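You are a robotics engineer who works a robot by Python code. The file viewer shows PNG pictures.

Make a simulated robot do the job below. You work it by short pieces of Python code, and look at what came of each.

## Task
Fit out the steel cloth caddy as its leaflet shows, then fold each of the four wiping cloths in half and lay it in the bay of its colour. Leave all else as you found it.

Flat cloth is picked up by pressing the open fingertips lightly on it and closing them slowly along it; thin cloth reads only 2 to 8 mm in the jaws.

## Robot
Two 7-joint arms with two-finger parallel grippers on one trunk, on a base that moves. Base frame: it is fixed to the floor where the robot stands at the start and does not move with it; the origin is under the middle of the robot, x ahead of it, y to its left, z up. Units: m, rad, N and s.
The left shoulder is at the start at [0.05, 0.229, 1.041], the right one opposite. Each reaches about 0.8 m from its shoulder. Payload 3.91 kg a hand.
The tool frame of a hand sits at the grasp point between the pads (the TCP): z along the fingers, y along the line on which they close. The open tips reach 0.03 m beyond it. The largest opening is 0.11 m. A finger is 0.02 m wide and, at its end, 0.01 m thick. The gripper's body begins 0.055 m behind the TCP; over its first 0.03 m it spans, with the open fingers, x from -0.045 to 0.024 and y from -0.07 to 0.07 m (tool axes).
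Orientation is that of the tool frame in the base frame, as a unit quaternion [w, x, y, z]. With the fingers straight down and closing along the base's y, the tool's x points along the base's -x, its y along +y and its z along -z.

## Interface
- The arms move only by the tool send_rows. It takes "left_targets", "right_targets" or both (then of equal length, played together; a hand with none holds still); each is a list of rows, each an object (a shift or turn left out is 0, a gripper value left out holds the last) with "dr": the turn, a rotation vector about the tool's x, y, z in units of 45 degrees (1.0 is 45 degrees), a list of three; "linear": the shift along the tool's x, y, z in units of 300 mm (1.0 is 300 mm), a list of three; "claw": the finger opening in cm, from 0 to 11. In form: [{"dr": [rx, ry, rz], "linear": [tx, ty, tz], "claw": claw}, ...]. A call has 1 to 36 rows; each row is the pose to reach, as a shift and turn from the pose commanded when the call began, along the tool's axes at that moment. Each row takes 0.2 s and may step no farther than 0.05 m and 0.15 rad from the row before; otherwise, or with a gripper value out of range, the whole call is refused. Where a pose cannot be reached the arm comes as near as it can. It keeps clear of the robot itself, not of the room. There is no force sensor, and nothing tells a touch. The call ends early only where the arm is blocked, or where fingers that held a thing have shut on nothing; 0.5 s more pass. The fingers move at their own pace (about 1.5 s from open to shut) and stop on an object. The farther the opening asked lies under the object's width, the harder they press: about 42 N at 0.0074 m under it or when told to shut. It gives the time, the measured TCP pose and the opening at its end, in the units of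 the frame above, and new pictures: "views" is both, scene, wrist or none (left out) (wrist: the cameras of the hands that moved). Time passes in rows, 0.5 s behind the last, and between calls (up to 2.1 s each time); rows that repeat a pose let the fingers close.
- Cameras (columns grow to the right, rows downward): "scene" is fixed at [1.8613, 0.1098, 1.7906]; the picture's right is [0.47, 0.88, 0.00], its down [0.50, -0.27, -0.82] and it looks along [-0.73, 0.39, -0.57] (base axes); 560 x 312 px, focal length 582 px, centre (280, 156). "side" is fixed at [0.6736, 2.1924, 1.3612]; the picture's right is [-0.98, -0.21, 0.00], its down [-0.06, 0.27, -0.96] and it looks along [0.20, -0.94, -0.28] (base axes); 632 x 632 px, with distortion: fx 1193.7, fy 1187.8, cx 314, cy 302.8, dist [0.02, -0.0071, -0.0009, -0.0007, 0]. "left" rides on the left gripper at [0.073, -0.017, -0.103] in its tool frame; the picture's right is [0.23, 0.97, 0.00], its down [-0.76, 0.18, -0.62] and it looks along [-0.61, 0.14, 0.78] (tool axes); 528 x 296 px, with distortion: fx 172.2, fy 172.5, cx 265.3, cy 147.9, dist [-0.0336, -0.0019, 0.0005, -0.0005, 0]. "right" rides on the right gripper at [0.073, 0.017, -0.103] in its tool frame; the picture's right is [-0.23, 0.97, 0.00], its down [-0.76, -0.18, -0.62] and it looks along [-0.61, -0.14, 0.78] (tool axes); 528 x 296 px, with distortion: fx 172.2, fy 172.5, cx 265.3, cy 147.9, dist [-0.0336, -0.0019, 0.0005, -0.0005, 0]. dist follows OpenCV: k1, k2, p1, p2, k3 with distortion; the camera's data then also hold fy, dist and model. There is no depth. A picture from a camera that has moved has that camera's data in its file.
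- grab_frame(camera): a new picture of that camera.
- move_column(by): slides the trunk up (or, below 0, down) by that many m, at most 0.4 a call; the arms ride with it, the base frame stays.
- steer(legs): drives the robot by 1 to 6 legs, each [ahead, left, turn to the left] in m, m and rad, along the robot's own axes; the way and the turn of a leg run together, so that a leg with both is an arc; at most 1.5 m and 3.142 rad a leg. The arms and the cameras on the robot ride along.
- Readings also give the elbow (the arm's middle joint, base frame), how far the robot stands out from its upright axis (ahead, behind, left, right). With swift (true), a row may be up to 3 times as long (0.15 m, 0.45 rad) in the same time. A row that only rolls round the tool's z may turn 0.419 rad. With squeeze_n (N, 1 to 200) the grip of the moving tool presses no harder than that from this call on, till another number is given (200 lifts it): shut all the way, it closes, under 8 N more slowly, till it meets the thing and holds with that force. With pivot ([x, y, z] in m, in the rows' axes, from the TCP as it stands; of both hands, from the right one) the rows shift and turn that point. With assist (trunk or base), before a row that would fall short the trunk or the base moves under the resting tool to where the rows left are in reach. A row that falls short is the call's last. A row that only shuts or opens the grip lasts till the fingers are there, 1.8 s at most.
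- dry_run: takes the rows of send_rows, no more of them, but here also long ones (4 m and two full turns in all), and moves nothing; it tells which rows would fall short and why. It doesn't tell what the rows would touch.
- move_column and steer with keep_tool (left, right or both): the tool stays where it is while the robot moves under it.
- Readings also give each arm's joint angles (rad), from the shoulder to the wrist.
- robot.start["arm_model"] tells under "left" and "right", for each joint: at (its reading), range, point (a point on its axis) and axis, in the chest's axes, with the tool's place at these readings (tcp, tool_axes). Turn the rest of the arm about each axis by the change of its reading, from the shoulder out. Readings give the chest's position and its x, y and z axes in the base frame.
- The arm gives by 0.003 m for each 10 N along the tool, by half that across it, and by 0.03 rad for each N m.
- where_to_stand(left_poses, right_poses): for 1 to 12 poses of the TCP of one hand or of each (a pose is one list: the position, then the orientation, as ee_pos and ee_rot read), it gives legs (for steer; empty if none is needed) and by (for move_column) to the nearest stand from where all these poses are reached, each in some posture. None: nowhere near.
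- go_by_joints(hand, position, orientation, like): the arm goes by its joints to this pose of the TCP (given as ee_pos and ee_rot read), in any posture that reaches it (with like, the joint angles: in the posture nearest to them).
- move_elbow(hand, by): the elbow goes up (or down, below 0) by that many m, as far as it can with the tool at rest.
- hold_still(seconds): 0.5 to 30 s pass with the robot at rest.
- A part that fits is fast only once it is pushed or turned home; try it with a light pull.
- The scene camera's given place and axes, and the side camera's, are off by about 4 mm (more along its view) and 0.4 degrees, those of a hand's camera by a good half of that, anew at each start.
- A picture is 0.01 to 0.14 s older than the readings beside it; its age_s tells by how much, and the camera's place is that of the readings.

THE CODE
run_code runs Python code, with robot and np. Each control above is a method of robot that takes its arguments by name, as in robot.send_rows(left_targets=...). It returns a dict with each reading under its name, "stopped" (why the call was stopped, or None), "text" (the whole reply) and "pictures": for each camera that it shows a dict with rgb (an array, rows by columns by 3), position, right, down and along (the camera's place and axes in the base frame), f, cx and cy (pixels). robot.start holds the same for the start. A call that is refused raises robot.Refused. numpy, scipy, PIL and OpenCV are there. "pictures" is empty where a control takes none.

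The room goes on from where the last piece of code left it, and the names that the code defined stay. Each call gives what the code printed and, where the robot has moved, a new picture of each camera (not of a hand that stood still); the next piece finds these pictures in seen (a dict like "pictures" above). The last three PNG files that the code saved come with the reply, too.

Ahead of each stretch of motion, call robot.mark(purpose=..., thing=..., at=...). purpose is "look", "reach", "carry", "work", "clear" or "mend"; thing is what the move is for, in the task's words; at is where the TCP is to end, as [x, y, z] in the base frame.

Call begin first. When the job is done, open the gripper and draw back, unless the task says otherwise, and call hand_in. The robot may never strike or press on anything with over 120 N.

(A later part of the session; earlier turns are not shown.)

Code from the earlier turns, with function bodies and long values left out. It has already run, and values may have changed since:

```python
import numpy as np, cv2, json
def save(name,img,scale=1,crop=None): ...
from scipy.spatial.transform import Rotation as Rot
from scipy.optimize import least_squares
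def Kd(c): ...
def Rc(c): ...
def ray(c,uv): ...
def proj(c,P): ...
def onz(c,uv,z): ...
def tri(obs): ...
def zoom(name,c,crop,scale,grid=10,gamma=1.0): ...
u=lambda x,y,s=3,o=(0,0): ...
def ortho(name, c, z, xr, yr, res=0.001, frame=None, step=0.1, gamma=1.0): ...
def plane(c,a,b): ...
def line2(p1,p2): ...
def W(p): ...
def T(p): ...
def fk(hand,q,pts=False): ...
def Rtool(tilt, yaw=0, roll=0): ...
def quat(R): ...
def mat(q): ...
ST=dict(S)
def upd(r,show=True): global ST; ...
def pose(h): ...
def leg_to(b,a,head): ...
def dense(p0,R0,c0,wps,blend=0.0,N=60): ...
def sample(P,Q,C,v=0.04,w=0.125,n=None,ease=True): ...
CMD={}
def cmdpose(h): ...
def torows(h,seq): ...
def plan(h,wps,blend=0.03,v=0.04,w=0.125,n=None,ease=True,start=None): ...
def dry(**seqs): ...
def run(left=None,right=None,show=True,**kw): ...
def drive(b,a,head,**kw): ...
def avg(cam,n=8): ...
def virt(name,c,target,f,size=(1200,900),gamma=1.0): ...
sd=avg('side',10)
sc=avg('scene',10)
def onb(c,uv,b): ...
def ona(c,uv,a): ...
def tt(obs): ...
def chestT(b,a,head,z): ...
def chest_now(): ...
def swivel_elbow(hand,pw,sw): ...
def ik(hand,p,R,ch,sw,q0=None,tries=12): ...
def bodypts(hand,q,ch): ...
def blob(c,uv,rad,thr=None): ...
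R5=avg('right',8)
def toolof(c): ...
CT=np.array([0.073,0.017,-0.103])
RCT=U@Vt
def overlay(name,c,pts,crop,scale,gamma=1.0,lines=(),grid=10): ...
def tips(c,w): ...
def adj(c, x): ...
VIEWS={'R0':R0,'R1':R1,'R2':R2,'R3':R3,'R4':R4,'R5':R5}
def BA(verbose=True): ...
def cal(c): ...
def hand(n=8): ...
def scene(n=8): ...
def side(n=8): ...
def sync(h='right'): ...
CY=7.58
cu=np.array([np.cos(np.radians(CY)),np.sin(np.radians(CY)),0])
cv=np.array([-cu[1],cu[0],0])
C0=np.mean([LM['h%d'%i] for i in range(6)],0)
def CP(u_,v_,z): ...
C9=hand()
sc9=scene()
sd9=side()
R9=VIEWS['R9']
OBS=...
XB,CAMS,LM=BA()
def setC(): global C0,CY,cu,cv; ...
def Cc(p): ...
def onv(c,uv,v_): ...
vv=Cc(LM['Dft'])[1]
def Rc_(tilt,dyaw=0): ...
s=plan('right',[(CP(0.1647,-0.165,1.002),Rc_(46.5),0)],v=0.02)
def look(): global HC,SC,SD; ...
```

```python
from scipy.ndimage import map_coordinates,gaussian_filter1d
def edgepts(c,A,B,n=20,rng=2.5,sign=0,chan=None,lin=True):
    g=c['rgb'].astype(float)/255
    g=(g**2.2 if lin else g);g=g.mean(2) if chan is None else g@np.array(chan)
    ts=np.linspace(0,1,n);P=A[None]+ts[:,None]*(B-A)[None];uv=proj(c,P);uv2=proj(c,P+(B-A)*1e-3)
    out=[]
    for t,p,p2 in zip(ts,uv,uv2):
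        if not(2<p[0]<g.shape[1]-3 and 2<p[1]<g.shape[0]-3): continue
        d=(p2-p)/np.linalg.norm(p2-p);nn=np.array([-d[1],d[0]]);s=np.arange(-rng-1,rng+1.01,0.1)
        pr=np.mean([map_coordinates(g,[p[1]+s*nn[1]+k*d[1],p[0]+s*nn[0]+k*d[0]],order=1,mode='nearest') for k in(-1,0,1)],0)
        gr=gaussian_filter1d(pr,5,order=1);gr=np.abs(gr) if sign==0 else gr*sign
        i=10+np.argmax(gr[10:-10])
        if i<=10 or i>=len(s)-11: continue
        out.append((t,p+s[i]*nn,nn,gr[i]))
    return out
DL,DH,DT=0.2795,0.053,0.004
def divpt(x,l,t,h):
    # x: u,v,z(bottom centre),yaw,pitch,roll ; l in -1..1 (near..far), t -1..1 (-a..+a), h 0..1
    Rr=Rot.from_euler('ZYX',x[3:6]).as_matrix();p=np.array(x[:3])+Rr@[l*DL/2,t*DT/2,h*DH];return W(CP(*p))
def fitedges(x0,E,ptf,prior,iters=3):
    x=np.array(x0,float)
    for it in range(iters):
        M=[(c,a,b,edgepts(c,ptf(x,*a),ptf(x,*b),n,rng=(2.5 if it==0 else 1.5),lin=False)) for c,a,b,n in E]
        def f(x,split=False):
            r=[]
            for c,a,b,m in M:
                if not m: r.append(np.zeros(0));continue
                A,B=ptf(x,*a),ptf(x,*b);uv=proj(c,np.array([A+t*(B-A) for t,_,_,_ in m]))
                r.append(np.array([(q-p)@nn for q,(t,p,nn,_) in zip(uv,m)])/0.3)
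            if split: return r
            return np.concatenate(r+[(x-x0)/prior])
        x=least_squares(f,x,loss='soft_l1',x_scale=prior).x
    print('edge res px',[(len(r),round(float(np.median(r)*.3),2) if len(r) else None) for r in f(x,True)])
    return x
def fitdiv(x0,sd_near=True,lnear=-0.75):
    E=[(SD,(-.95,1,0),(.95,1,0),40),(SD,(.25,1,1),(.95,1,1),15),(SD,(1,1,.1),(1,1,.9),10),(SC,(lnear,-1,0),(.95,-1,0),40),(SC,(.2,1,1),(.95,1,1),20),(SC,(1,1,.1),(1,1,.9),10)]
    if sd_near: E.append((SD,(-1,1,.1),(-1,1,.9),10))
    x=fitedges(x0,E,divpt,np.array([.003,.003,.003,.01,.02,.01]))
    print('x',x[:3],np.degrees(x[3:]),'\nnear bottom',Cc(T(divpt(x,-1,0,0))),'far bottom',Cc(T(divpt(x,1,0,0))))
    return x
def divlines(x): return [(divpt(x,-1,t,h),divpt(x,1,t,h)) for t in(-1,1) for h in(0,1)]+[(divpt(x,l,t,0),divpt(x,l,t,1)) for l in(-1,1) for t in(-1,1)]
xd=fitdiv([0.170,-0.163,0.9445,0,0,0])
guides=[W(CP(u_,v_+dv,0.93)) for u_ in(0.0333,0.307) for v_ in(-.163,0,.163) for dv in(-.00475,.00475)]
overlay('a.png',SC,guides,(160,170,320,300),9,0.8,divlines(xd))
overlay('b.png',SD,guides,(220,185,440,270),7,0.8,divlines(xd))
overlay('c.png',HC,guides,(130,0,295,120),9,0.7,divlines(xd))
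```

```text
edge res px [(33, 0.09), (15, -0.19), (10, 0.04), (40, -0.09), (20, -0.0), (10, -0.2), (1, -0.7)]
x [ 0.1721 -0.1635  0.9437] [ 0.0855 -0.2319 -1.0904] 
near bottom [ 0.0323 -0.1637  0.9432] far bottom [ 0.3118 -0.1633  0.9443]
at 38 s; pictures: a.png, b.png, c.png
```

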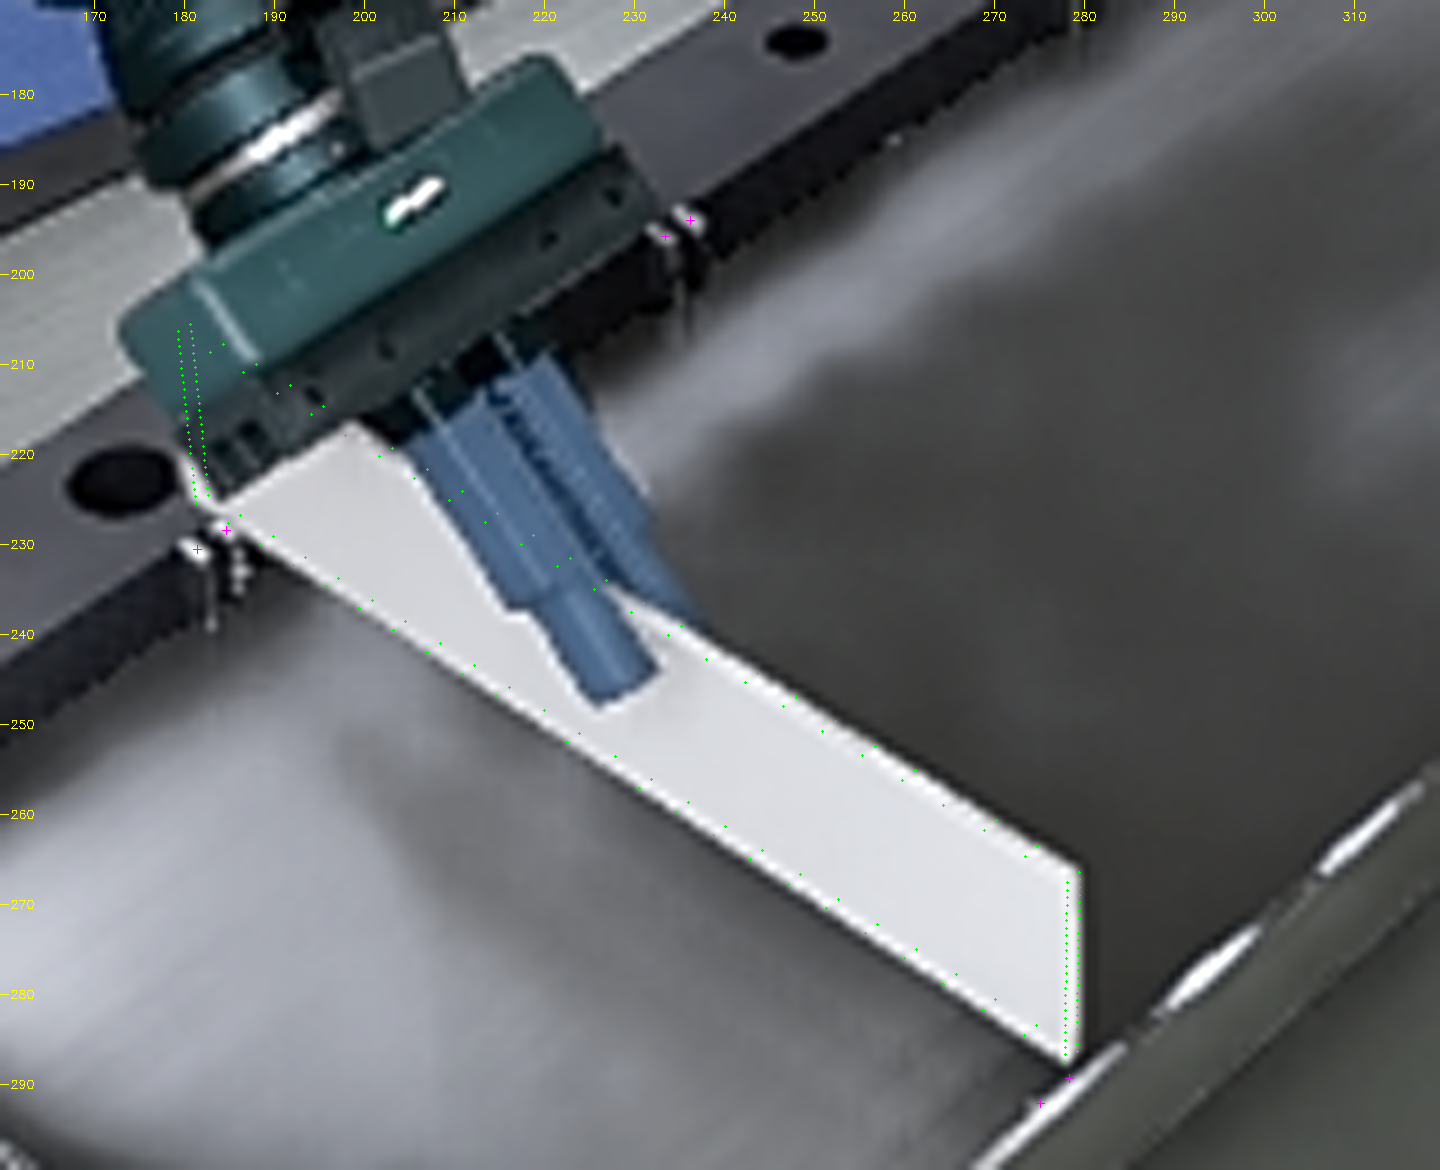

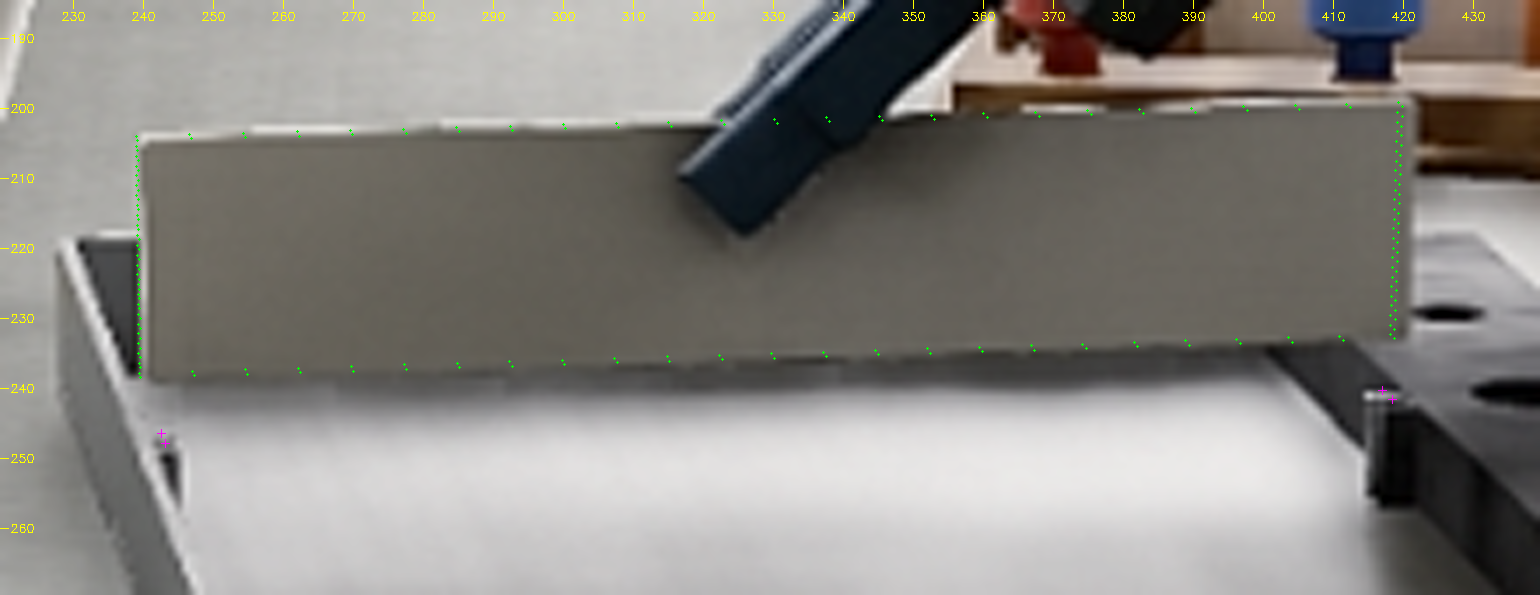

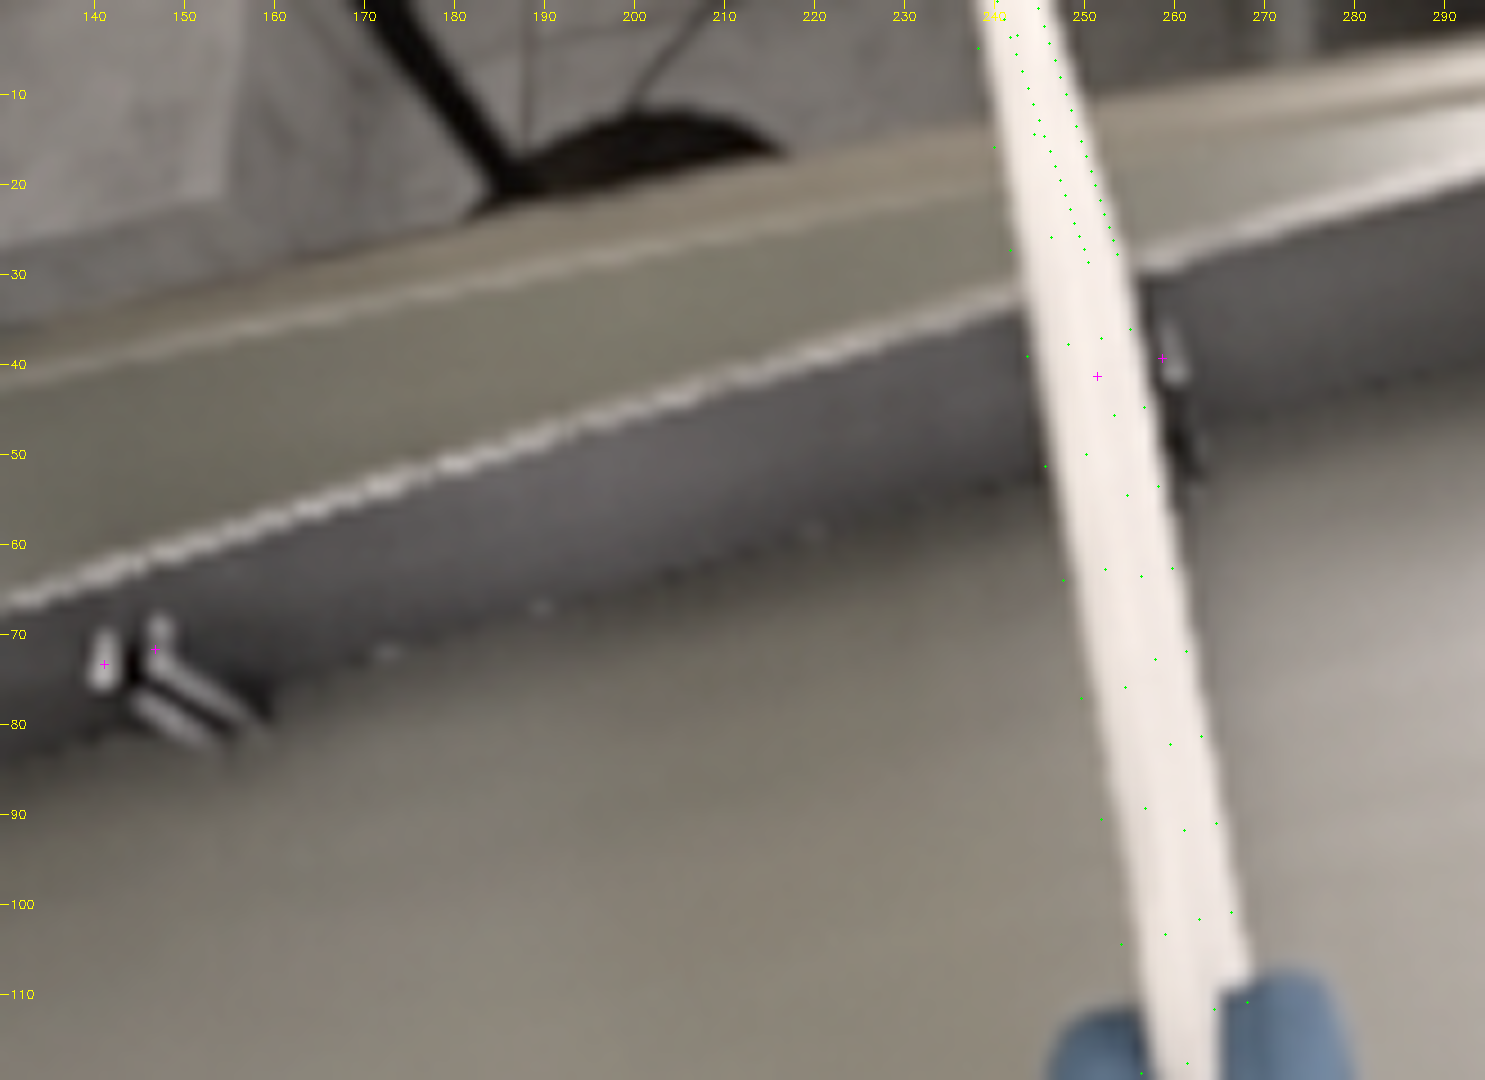

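```python
def onz_c(c,uv,z): return Cc(T(onz(c,uv,z)))
sd0=adj(sd,XB[12:18]);sc0=adj(sc,XB[6:12])
m=edgepts(sd0,W(CP(.0285,-.31,.93)),W(CP(.0285,-.02,.93)),20,lin=False);print('rail inner (side)',np.array([onz_c(sd0,p,.9298)[0] for t,p,n,_ in m]))
m=edgepts(sc0,W(CP(.0285,-.28,.93)),W(CP(.0285,.3,.93)),20,lin=False);print('rail inner (scene)',np.array([onz_c(sc0,p,.9298)[0] for t,p,n,_ in m]))
m=edgepts(sd0,W(CP(.312,-.3,.94)),W(CP(.312,.3,.94)),20,rng=1.5,lin=False);print('wall (side)',np.array([onz_c(sd0,p,.9395)[0] for t,p,n,_ in m]))
for l in(-1,1):
    m=edgepts(SD,divpt(xd+[-.002,0,0,0,0,0],l,1,.1),divpt(xd+[-.002,0,0,0,0,0],l,1,.9),8,rng=2,lin=False);print(l,np.array([onv(SD,p,-.161)[0] for t,p,n,_ in m]))
zoom('a.png',SD,(228,225,258,262),25,5,0.8);zoom('b.png',SD,(405,222,435,260),25,5,0.8)
```

```text
rail inner (side) [0.0285 0.0285 0.0285 0.0285 0.0285 0.0285 0.0285 0.0285 0.0283 0.0279 0.0305 0.0283 0.0281 0.0281 0.0279 0.0283 0.0281 0.0279 0.0279 0.0277]
rail inner (scene) [0.0283 0.0283 0.0283 0.028  0.0283 0.028  0.028  0.028  0.0348 0.028  0.028  0.028  0.0276 0.0276 0.0273 0.0276 0.0272 0.0272 0.0272]
wall (side) [0.313  0.3132 0.3132 0.313  0.313  0.3096 0.3129 0.3134 0.3135 0.3138 0.3133 0.3127 0.313  0.3135 0.3137 0.3133 0.3127 0.3128 0.3133 0.3135]
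-1 [0.0295 0.0286 0.0287 0.029  0.029  0.0297 0.0277 0.0286]
1 [0.3121 0.3119 0.3119 0.3118 0.3118 0.3101 0.3111 0.3111]
at 38 s; pictures: a.png, b.png
```

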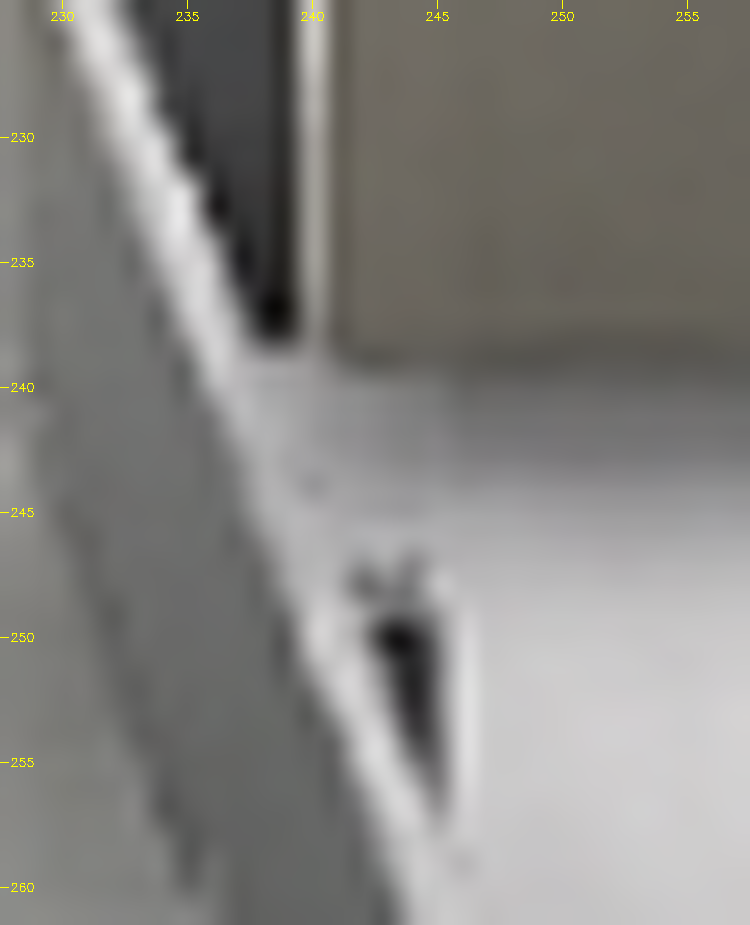

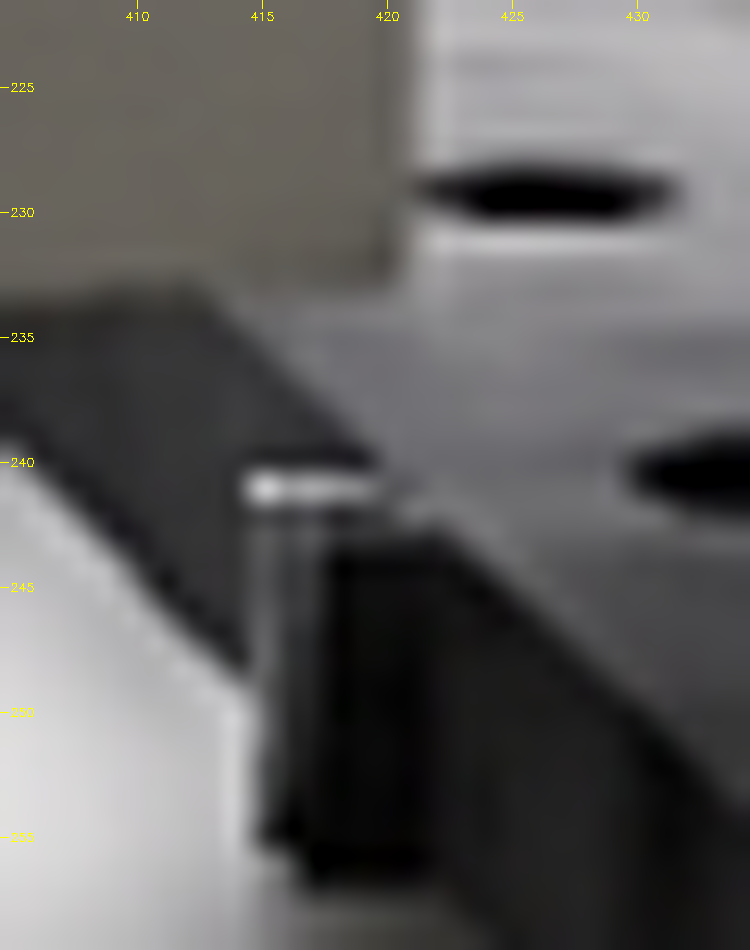

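```python
DL=0.2815
def rel(d,n=None,v=0.01,R=None,claw=None,h='right'):
    p,R0_=cmdpose(h);return plan(h,[(T(p)+np.array(d),R if R is not None else R0_,claw)],v=v,n=n)
def cvec(du,dv,dz): return du*cu+dv*cv+np.array([0,0,dz])
robot.mark(purpose='work',thing='divider',at=W(CP(0.165,-0.165,0.962)).tolist())
r=run(right=rel(cvec(0.0004,0,-0.019),n=4))
look();xd=fitdiv([0.1705,-0.163,0.925,0,0,0],sd_near=False)
zoom('a.png',SC,(160,170,320,300),7,10,0.8)
zoom('b.png',SD,(220,185,440,270),7,10,0.8)
zoom('c.png',HC,(215,0,295,60),10,10,0.7)
```

```text
t 39.7 stopped None base(b,a) [0.1784 0.1783] head 63.3 chest z 1.0993
  left tcp [-0.0319  0.6534  1.1603] w 0.11 elbow [-0.229   0.3873  1.3039] q [ 0.316  2.311  0.005  1.892  2.32  -1.494  0.236]
  right tcp [1.1026 0.1813 0.9824] w 0.0042 elbow [0.7012 0.0233 1.1001] q [ 1.529  1.491 -1.464  0.937 -2.     0.899  0.553]
  err right [ 0.1142  0.1186 -0.6   ] mm [ 0.0716  0.2936 -0.2883] deg
edge res px [(40, 0.1), (15, -0.38), (9, 0.09), (40, -0.01), (20, 0.1), (10, 0.06)]
x [ 0.1711 -0.1631  0.9237] [ 0.0915 -0.1136 -0.8951] 
near bottom [ 0.0304 -0.1633  0.9234] far bottom [ 0.3119 -0.1629  0.924 ]
at 40 s; pictures: scene, right, side, a.png, b.png, c.png
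```

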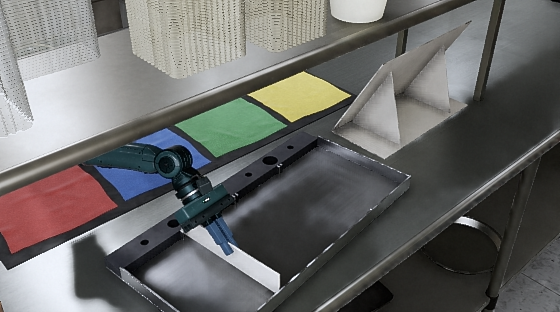

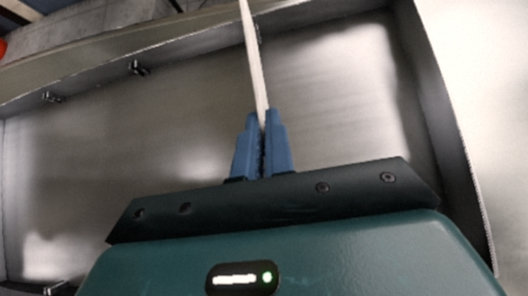

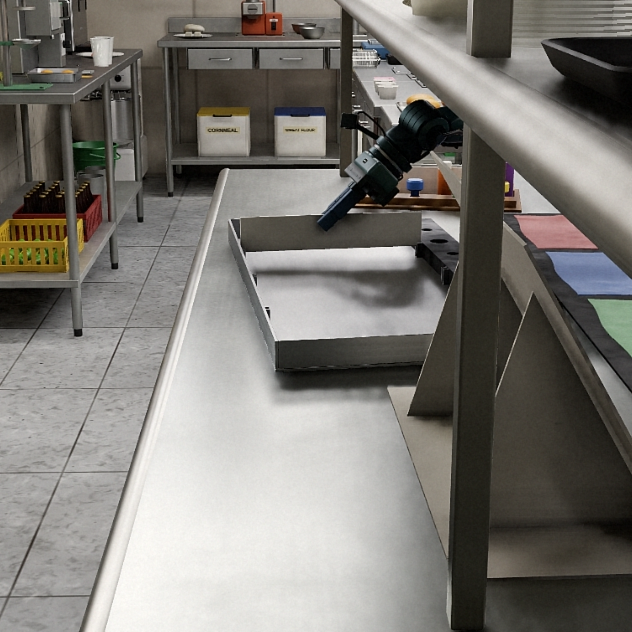

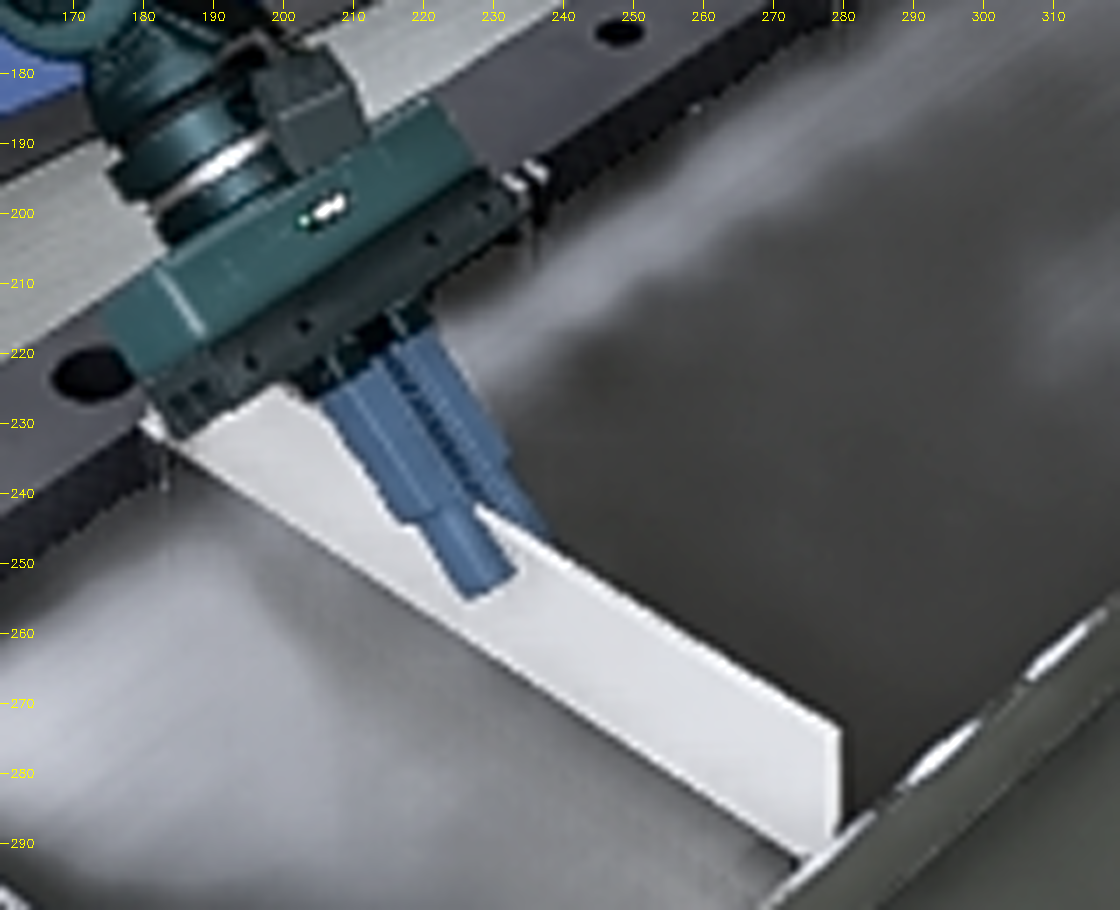

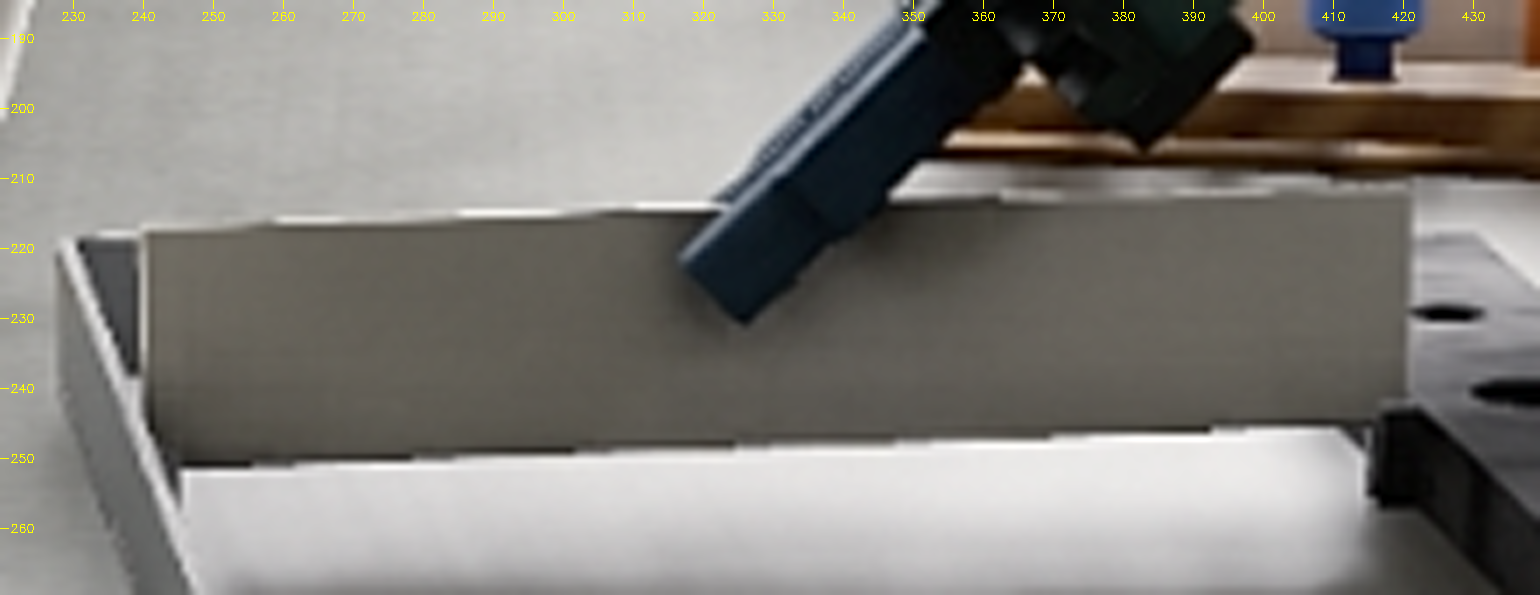

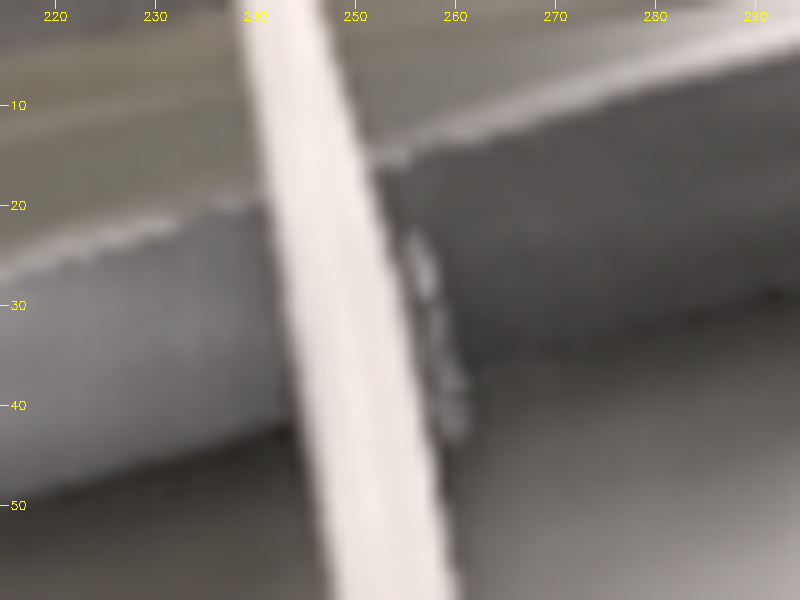

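```python
r=run(right=rel(cvec(0,0,-0.022),n=4))
look()
def divtop(v_,c=None):
    c=c or SD;out=[]
    for u0,u1 in((0.26,0.30),(0.04,0.08)):
        best=None
        for z0 in np.arange(0.955,0.975,0.003):
            m=edgepts(c,W(CP(u0,v_+.002,z0)),W(CP(u1,v_+.002,z0)),8,rng=1.5,lin=False)
            if len(m)>=5:
                sgl=np.mean([x[3] for x in m])
                if best is None or sgl>best[0]: best=(sgl,np.median([onv(c,x[1],v_+.002)[2] for x in m]))
        out.append(best)
    return out
print(divtop(-.163))
print('floor at guide',onv(SD,(419.5,256.8),-.157))
zoom('b.png',SD,(220,185,440,270),7,10,0.8)
```

```text
t 40.8 stopped None base(b,a) [0.1784 0.1783] head 63.3 chest z 1.0995
  left tcp [-0.0327  0.6535  1.1602] w 0.11 elbow [-0.2291  0.3872  1.305 ] q [ 0.316  2.311  0.005  1.892  2.318 -1.494  0.236]
  right tcp [1.1024 0.1814 0.9649] w 0.0042 elbow [0.7013 0.0233 1.097 ] q [ 1.482  1.491 -1.485  0.935 -1.979  0.843  0.581]
  err right [-0.0804  0.1646  3.9   ] mm [ 0.2745  0.1328 -0.1885] deg
[(np.float64(0.018582642288327525), np.float64(0.9591739091070814)), (np.float64(0.016135631148995994), np.float64(0.9605218438574651))]
floor at guide [ 0.0312 -0.157   0.9058]
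at 41 s; pictures: scene, right, side, b.png
```

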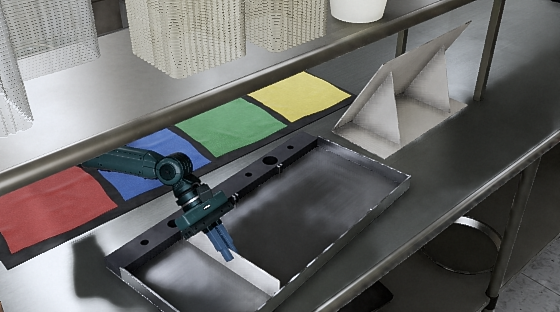

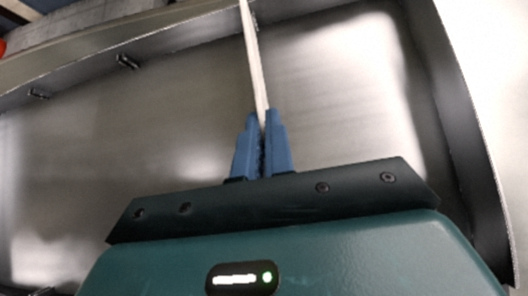

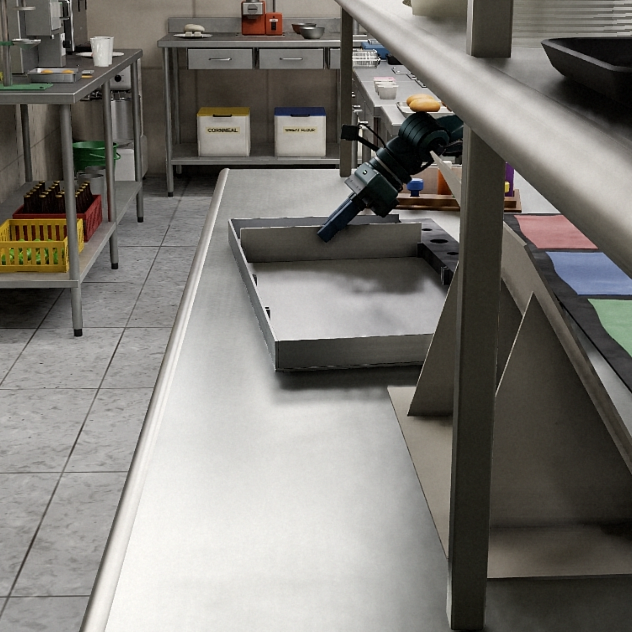

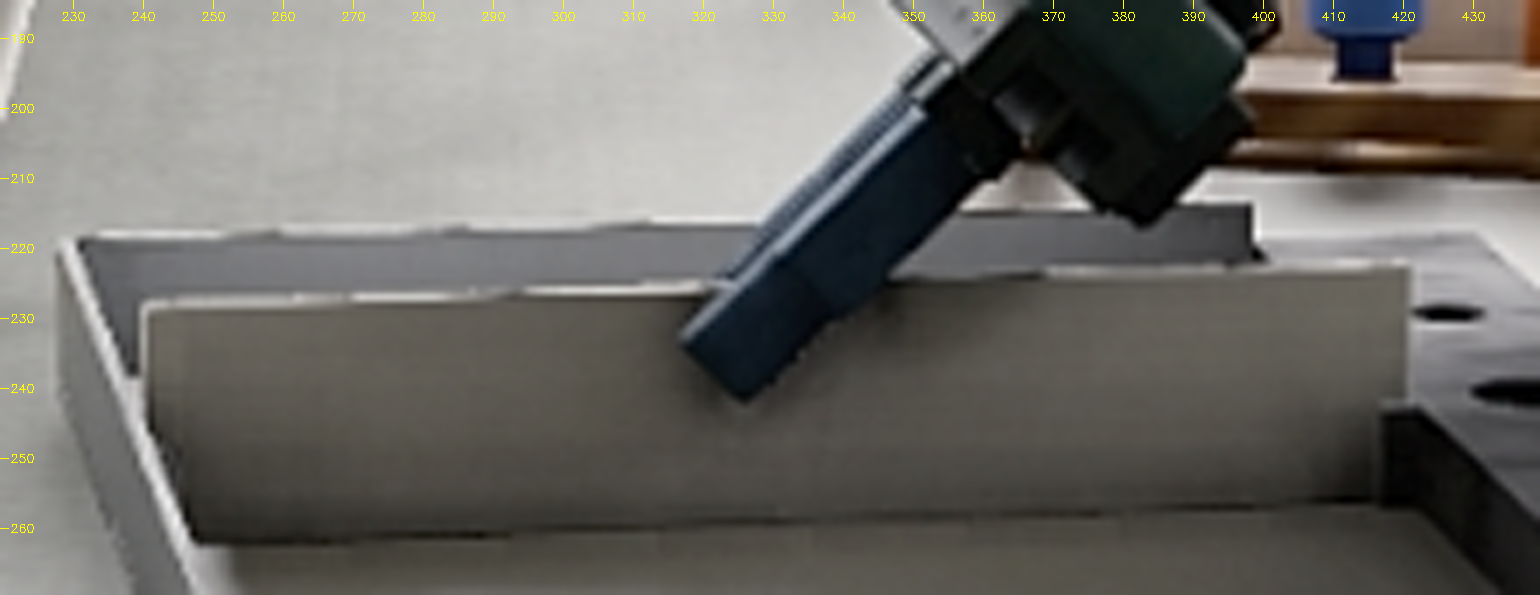

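```python
def zz(): return round(ST['right_ee_pos'][2],4),round(float(CMD['right'][0][2]),4)
r=run(right=rel(cvec(0,0,-0.005),n=2),show=False);print(zz(),r['stopped']);SD=side(4);print(divtop(-.163))
r=run(right=rel(cvec(0,0,0.012),n=3),show=False);print(zz(),r['stopped']);SD=side(4);print(divtop(-.163))
```

```text
(0.9649, 0.956) None
[(np.float64(0.01890772228391687), np.float64(0.9591739091070814)), (np.float64(0.016478436740022688), np.float64(0.9605218438574651))]
(0.9678, 0.968) None
[(np.float64(0.02618017438637618), np.float64(0.9618604737565543)), (np.float64(0.026767516301466787), np.float64(0.9636815622972086))]
at 42 s; pictures: scene, side
```

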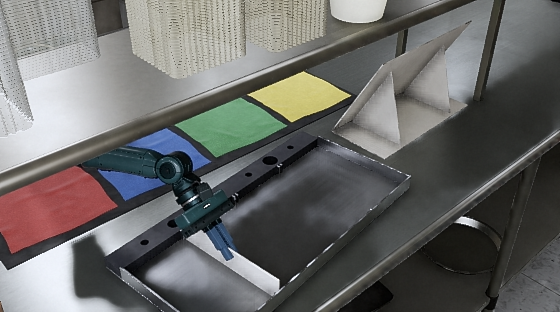

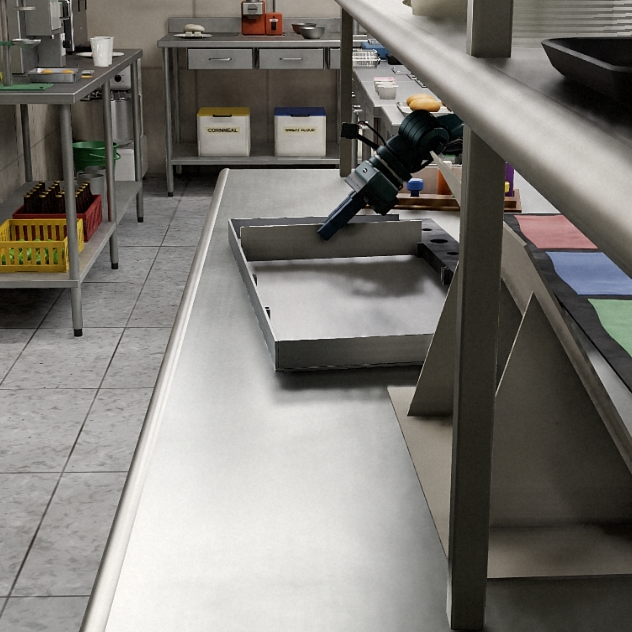

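```python
zoom('a.png',SD,(230,215,440,270),7,10,0.8)
for q in [(247,262.4),(330,259.3),(410,256.5)]: print('div bottom when pressed',onv(SD,q,-.161))
m=edgepts(sd0,W(CP(.04,-.3255,.906)),W(CP(.30,-.3255,.906)),12,lin=False);print('right wall foot',np.array([onv(sd0,p,-.3255)[2] for t,p,n,_ in m]))
def onu(c,uv,u_):
    o,d=ray(c,uv);o=Cc(T(o));d=T(d);d=np.array([d@cu,d@cv,d[2]]);return o+d*(u_-o[0])/d[0]
m=edgepts(sd0,W(CP(.0282,-.31,.906)),W(CP(.0282,-.18,.906)),10,lin=False);print('rail foot',np.array([onu(sd0,p,.0282)[2] for t,p,n,_ in m]))
m=edgepts(CAMS['R9'],W(CP(.3125,-.31,.906)),W(CP(.3125,.1,.906)),20,rng=3,lin=False);print('far wall foot',np.array([onu(CAMS['R9'],p,.3125)[2] for t,p,n,_ in m]))
print('left wall outside',[onv(sd0,q,.3302) for q in [(275,340.7),(275,369),(275,371)]])
print('floor corner',Cc(tt([(CAMS['R3'],u(306,81)),(CAMS['R9'],u(3,348))])[0]))
zoom('b.png',HC,(0,0,290,120),5,10,0.7)
```

```text
div bottom when pressed [ 0.3012 -0.161   0.9061]
div bottom when pressed [ 0.1723 -0.161   0.9061]
div bottom when pressed [ 0.0455 -0.161   0.9058]
right wall foot [0.9034 0.9077 0.9063 0.9062 0.9067 0.905  0.9067 0.9029 0.9067 0.9019 0.9055]
rail foot [0.9055 0.9053 0.9058 0.906  0.906  0.906  0.9058 0.906  0.9023]
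far wall foot [0.9062 0.9028 0.9035 0.9037 0.907  0.9114 0.9076 0.91   0.9052 0.9052 0.9054 0.9079 0.904  0.9001 0.9062 0.9051 0.8993 0.899 ]
left wall outside [array([0.3158, 0.3302, 0.94  ]), array([0.3161, 0.3302, 0.9059]), array([0.3162, 0.3302, 0.9035])]
floor corner [0.3107 0.3208 0.9114]
at 42 s; pictures: a.png, b.png
```

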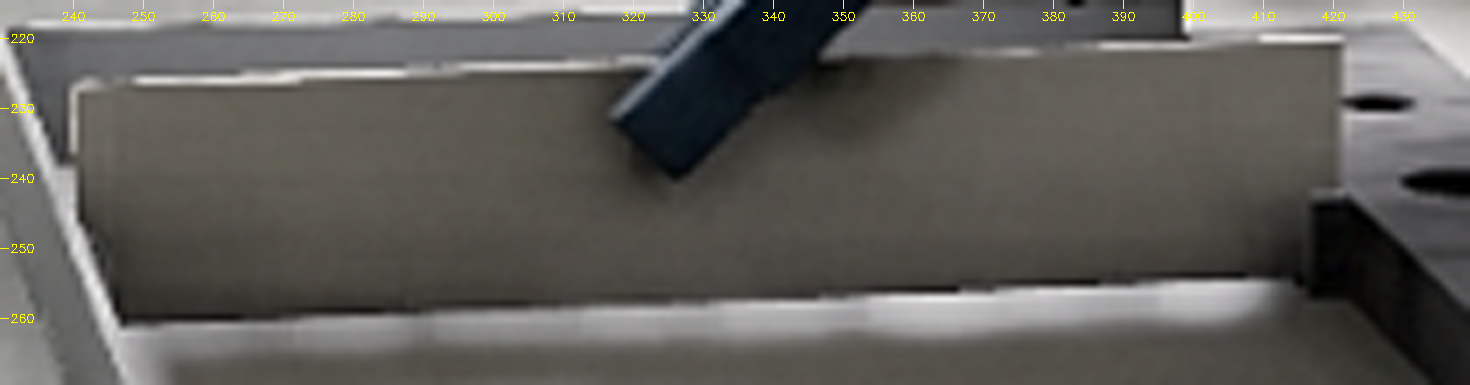

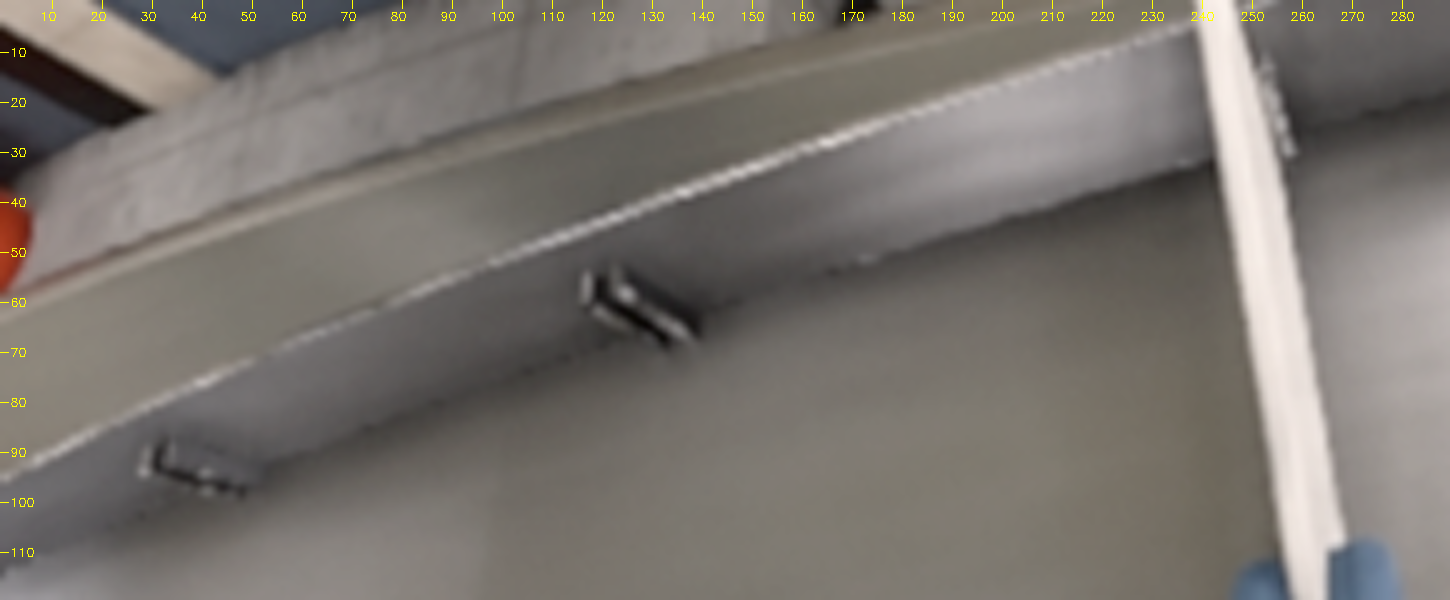

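```python
p,R=cmdpose('right');p=T(p);zh=0.9651
at=lambda z:np.r_[p[:2],z]
s=plan('right',[(at(zh+0.020),R,0)],n=3);s+=plan('right',[(at(zh+0.001),R,0)],n=4,start=s[-1])
r=run(right=s,show=False);print(zz(),r['stopped']);SD=side(4);print(divtop(-.163))
r=run(right=plan('right',[(at(zh-0.011),R,0)],n=3),show=False);print(zz(),r['stopped']);SD=side(4);print(divtop(-.163))
r=run(right=plan('right',[(at(zh+0.0012),R,0)],n=3),show=False);print(zz(),r['stopped']);SD=side(4);print(divtop(-.163))
zoom('a.png',SD,(230,215,440,270),7,10,0.8)
```

```text
(0.9665, 0.9661) None
[(np.float64(0.019770651637793714), np.float64(0.9607654751132041)), (np.float64(0.017211849286471348), np.float64(0.9624883340614956))]
(0.965, 0.9541) None
[(np.float64(0.018812072532692896), np.float64(0.9591739091070814)), (np.float64(0.01591065446824142), np.float64(0.9605218438574651))]
(0.9654, 0.9663) None
[(np.float64(0.0195805678911933), np.float64(0.9594883828324106)), (np.float64(0.01915440211118561), np.float64(0.9600729891081521))]
at 46 s; pictures: scene, side, a.png
```

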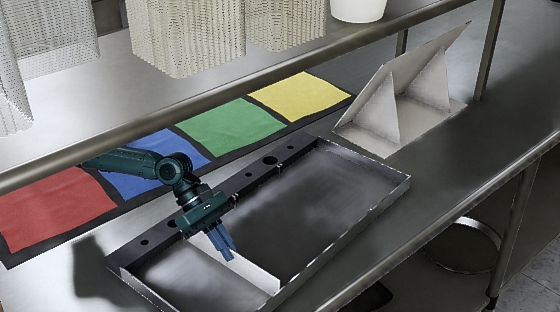

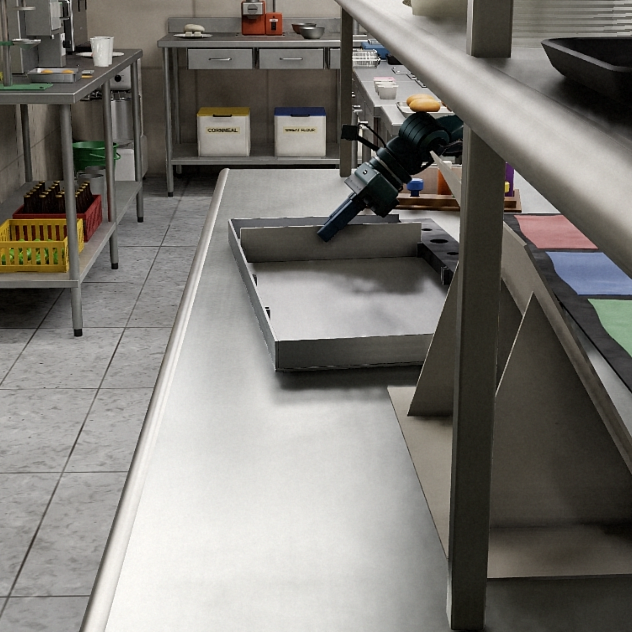

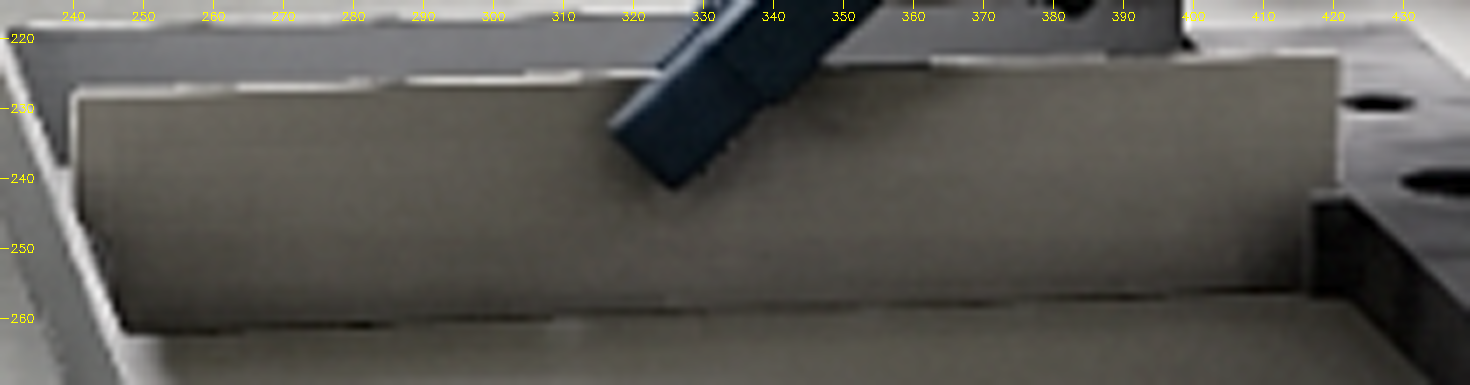

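```python
def camat(p,R):
    d=dict(R5);d['position']=W(p)+R@CT;d['right'],d['down'],d['along']=RCT@R.T;return cal(d)
print(proj(camat([0.85,-0.12,1.055],Rtool(46,-5,180)),W(np.array([[.772,-.272,1.0],[.772,-.272,.905],[.778,-.229,.95]]))))
robot.mark(purpose='clear',thing='divider',at=W(at(1.02)).tolist())
s=[(W(at(zh-0.0005)),R,0),(W(at(zh-0.0005)),R,1.7)]
r=run(right=s,show=False)
robot.mark(purpose='reach',thing='divider',at=W([0.85,-0.12,1.055]).tolist())
s=plan('right',[(at(1.025)-0.01*cu,R,1.7),([0.85,-0.12,1.055],Rtool(46,-5,180),1.7)],blend=0.02)
dry(right=s);r=run(right=s)
VIEWS['R10']=avg('right',8);C10=cal(VIEWS['R10']);SD=side();SC=scene()
print(divtop(-.163))
zoom('a.png',C10,(300,0,528,230),6,10)
zoom('b.png',SD,(220,185,440,270),7,10,0.8)
```

```text
[[456.4432 189.1773]
 [396.5248 181.4689]
 [380.1849 188.1239]]
{'right': 13} every row is in reach
t 49.8 stopped None base(b,a) [0.1784 0.1783] head 63.3 chest z 1.0998
  left tcp [-0.032   0.6534  1.1607] w 0.11 elbow [-0.229   0.3872  1.3049] q [ 0.316  2.311  0.005  1.892  2.32  -1.494  0.236]
  right tcp [ 0.8497 -0.1206  1.0547] w 0.0171 elbow [ 0.4651 -0.1757  1.03  ] q [ 1.88   2.56  -1.232  1.871 -1.991  1.375  0.363]
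  err right [-0.2571 -0.6182 -0.3   ] mm [ 0.3209 -0.0872  0.3117] deg
[(np.float64(0.017603671631039777), np.float64(0.9591739091070814)), (np.float64(0.020089679811917102), np.float64(0.9604420444896588))]
at 50 s; pictures: scene, right, side, a.png, b.png
```

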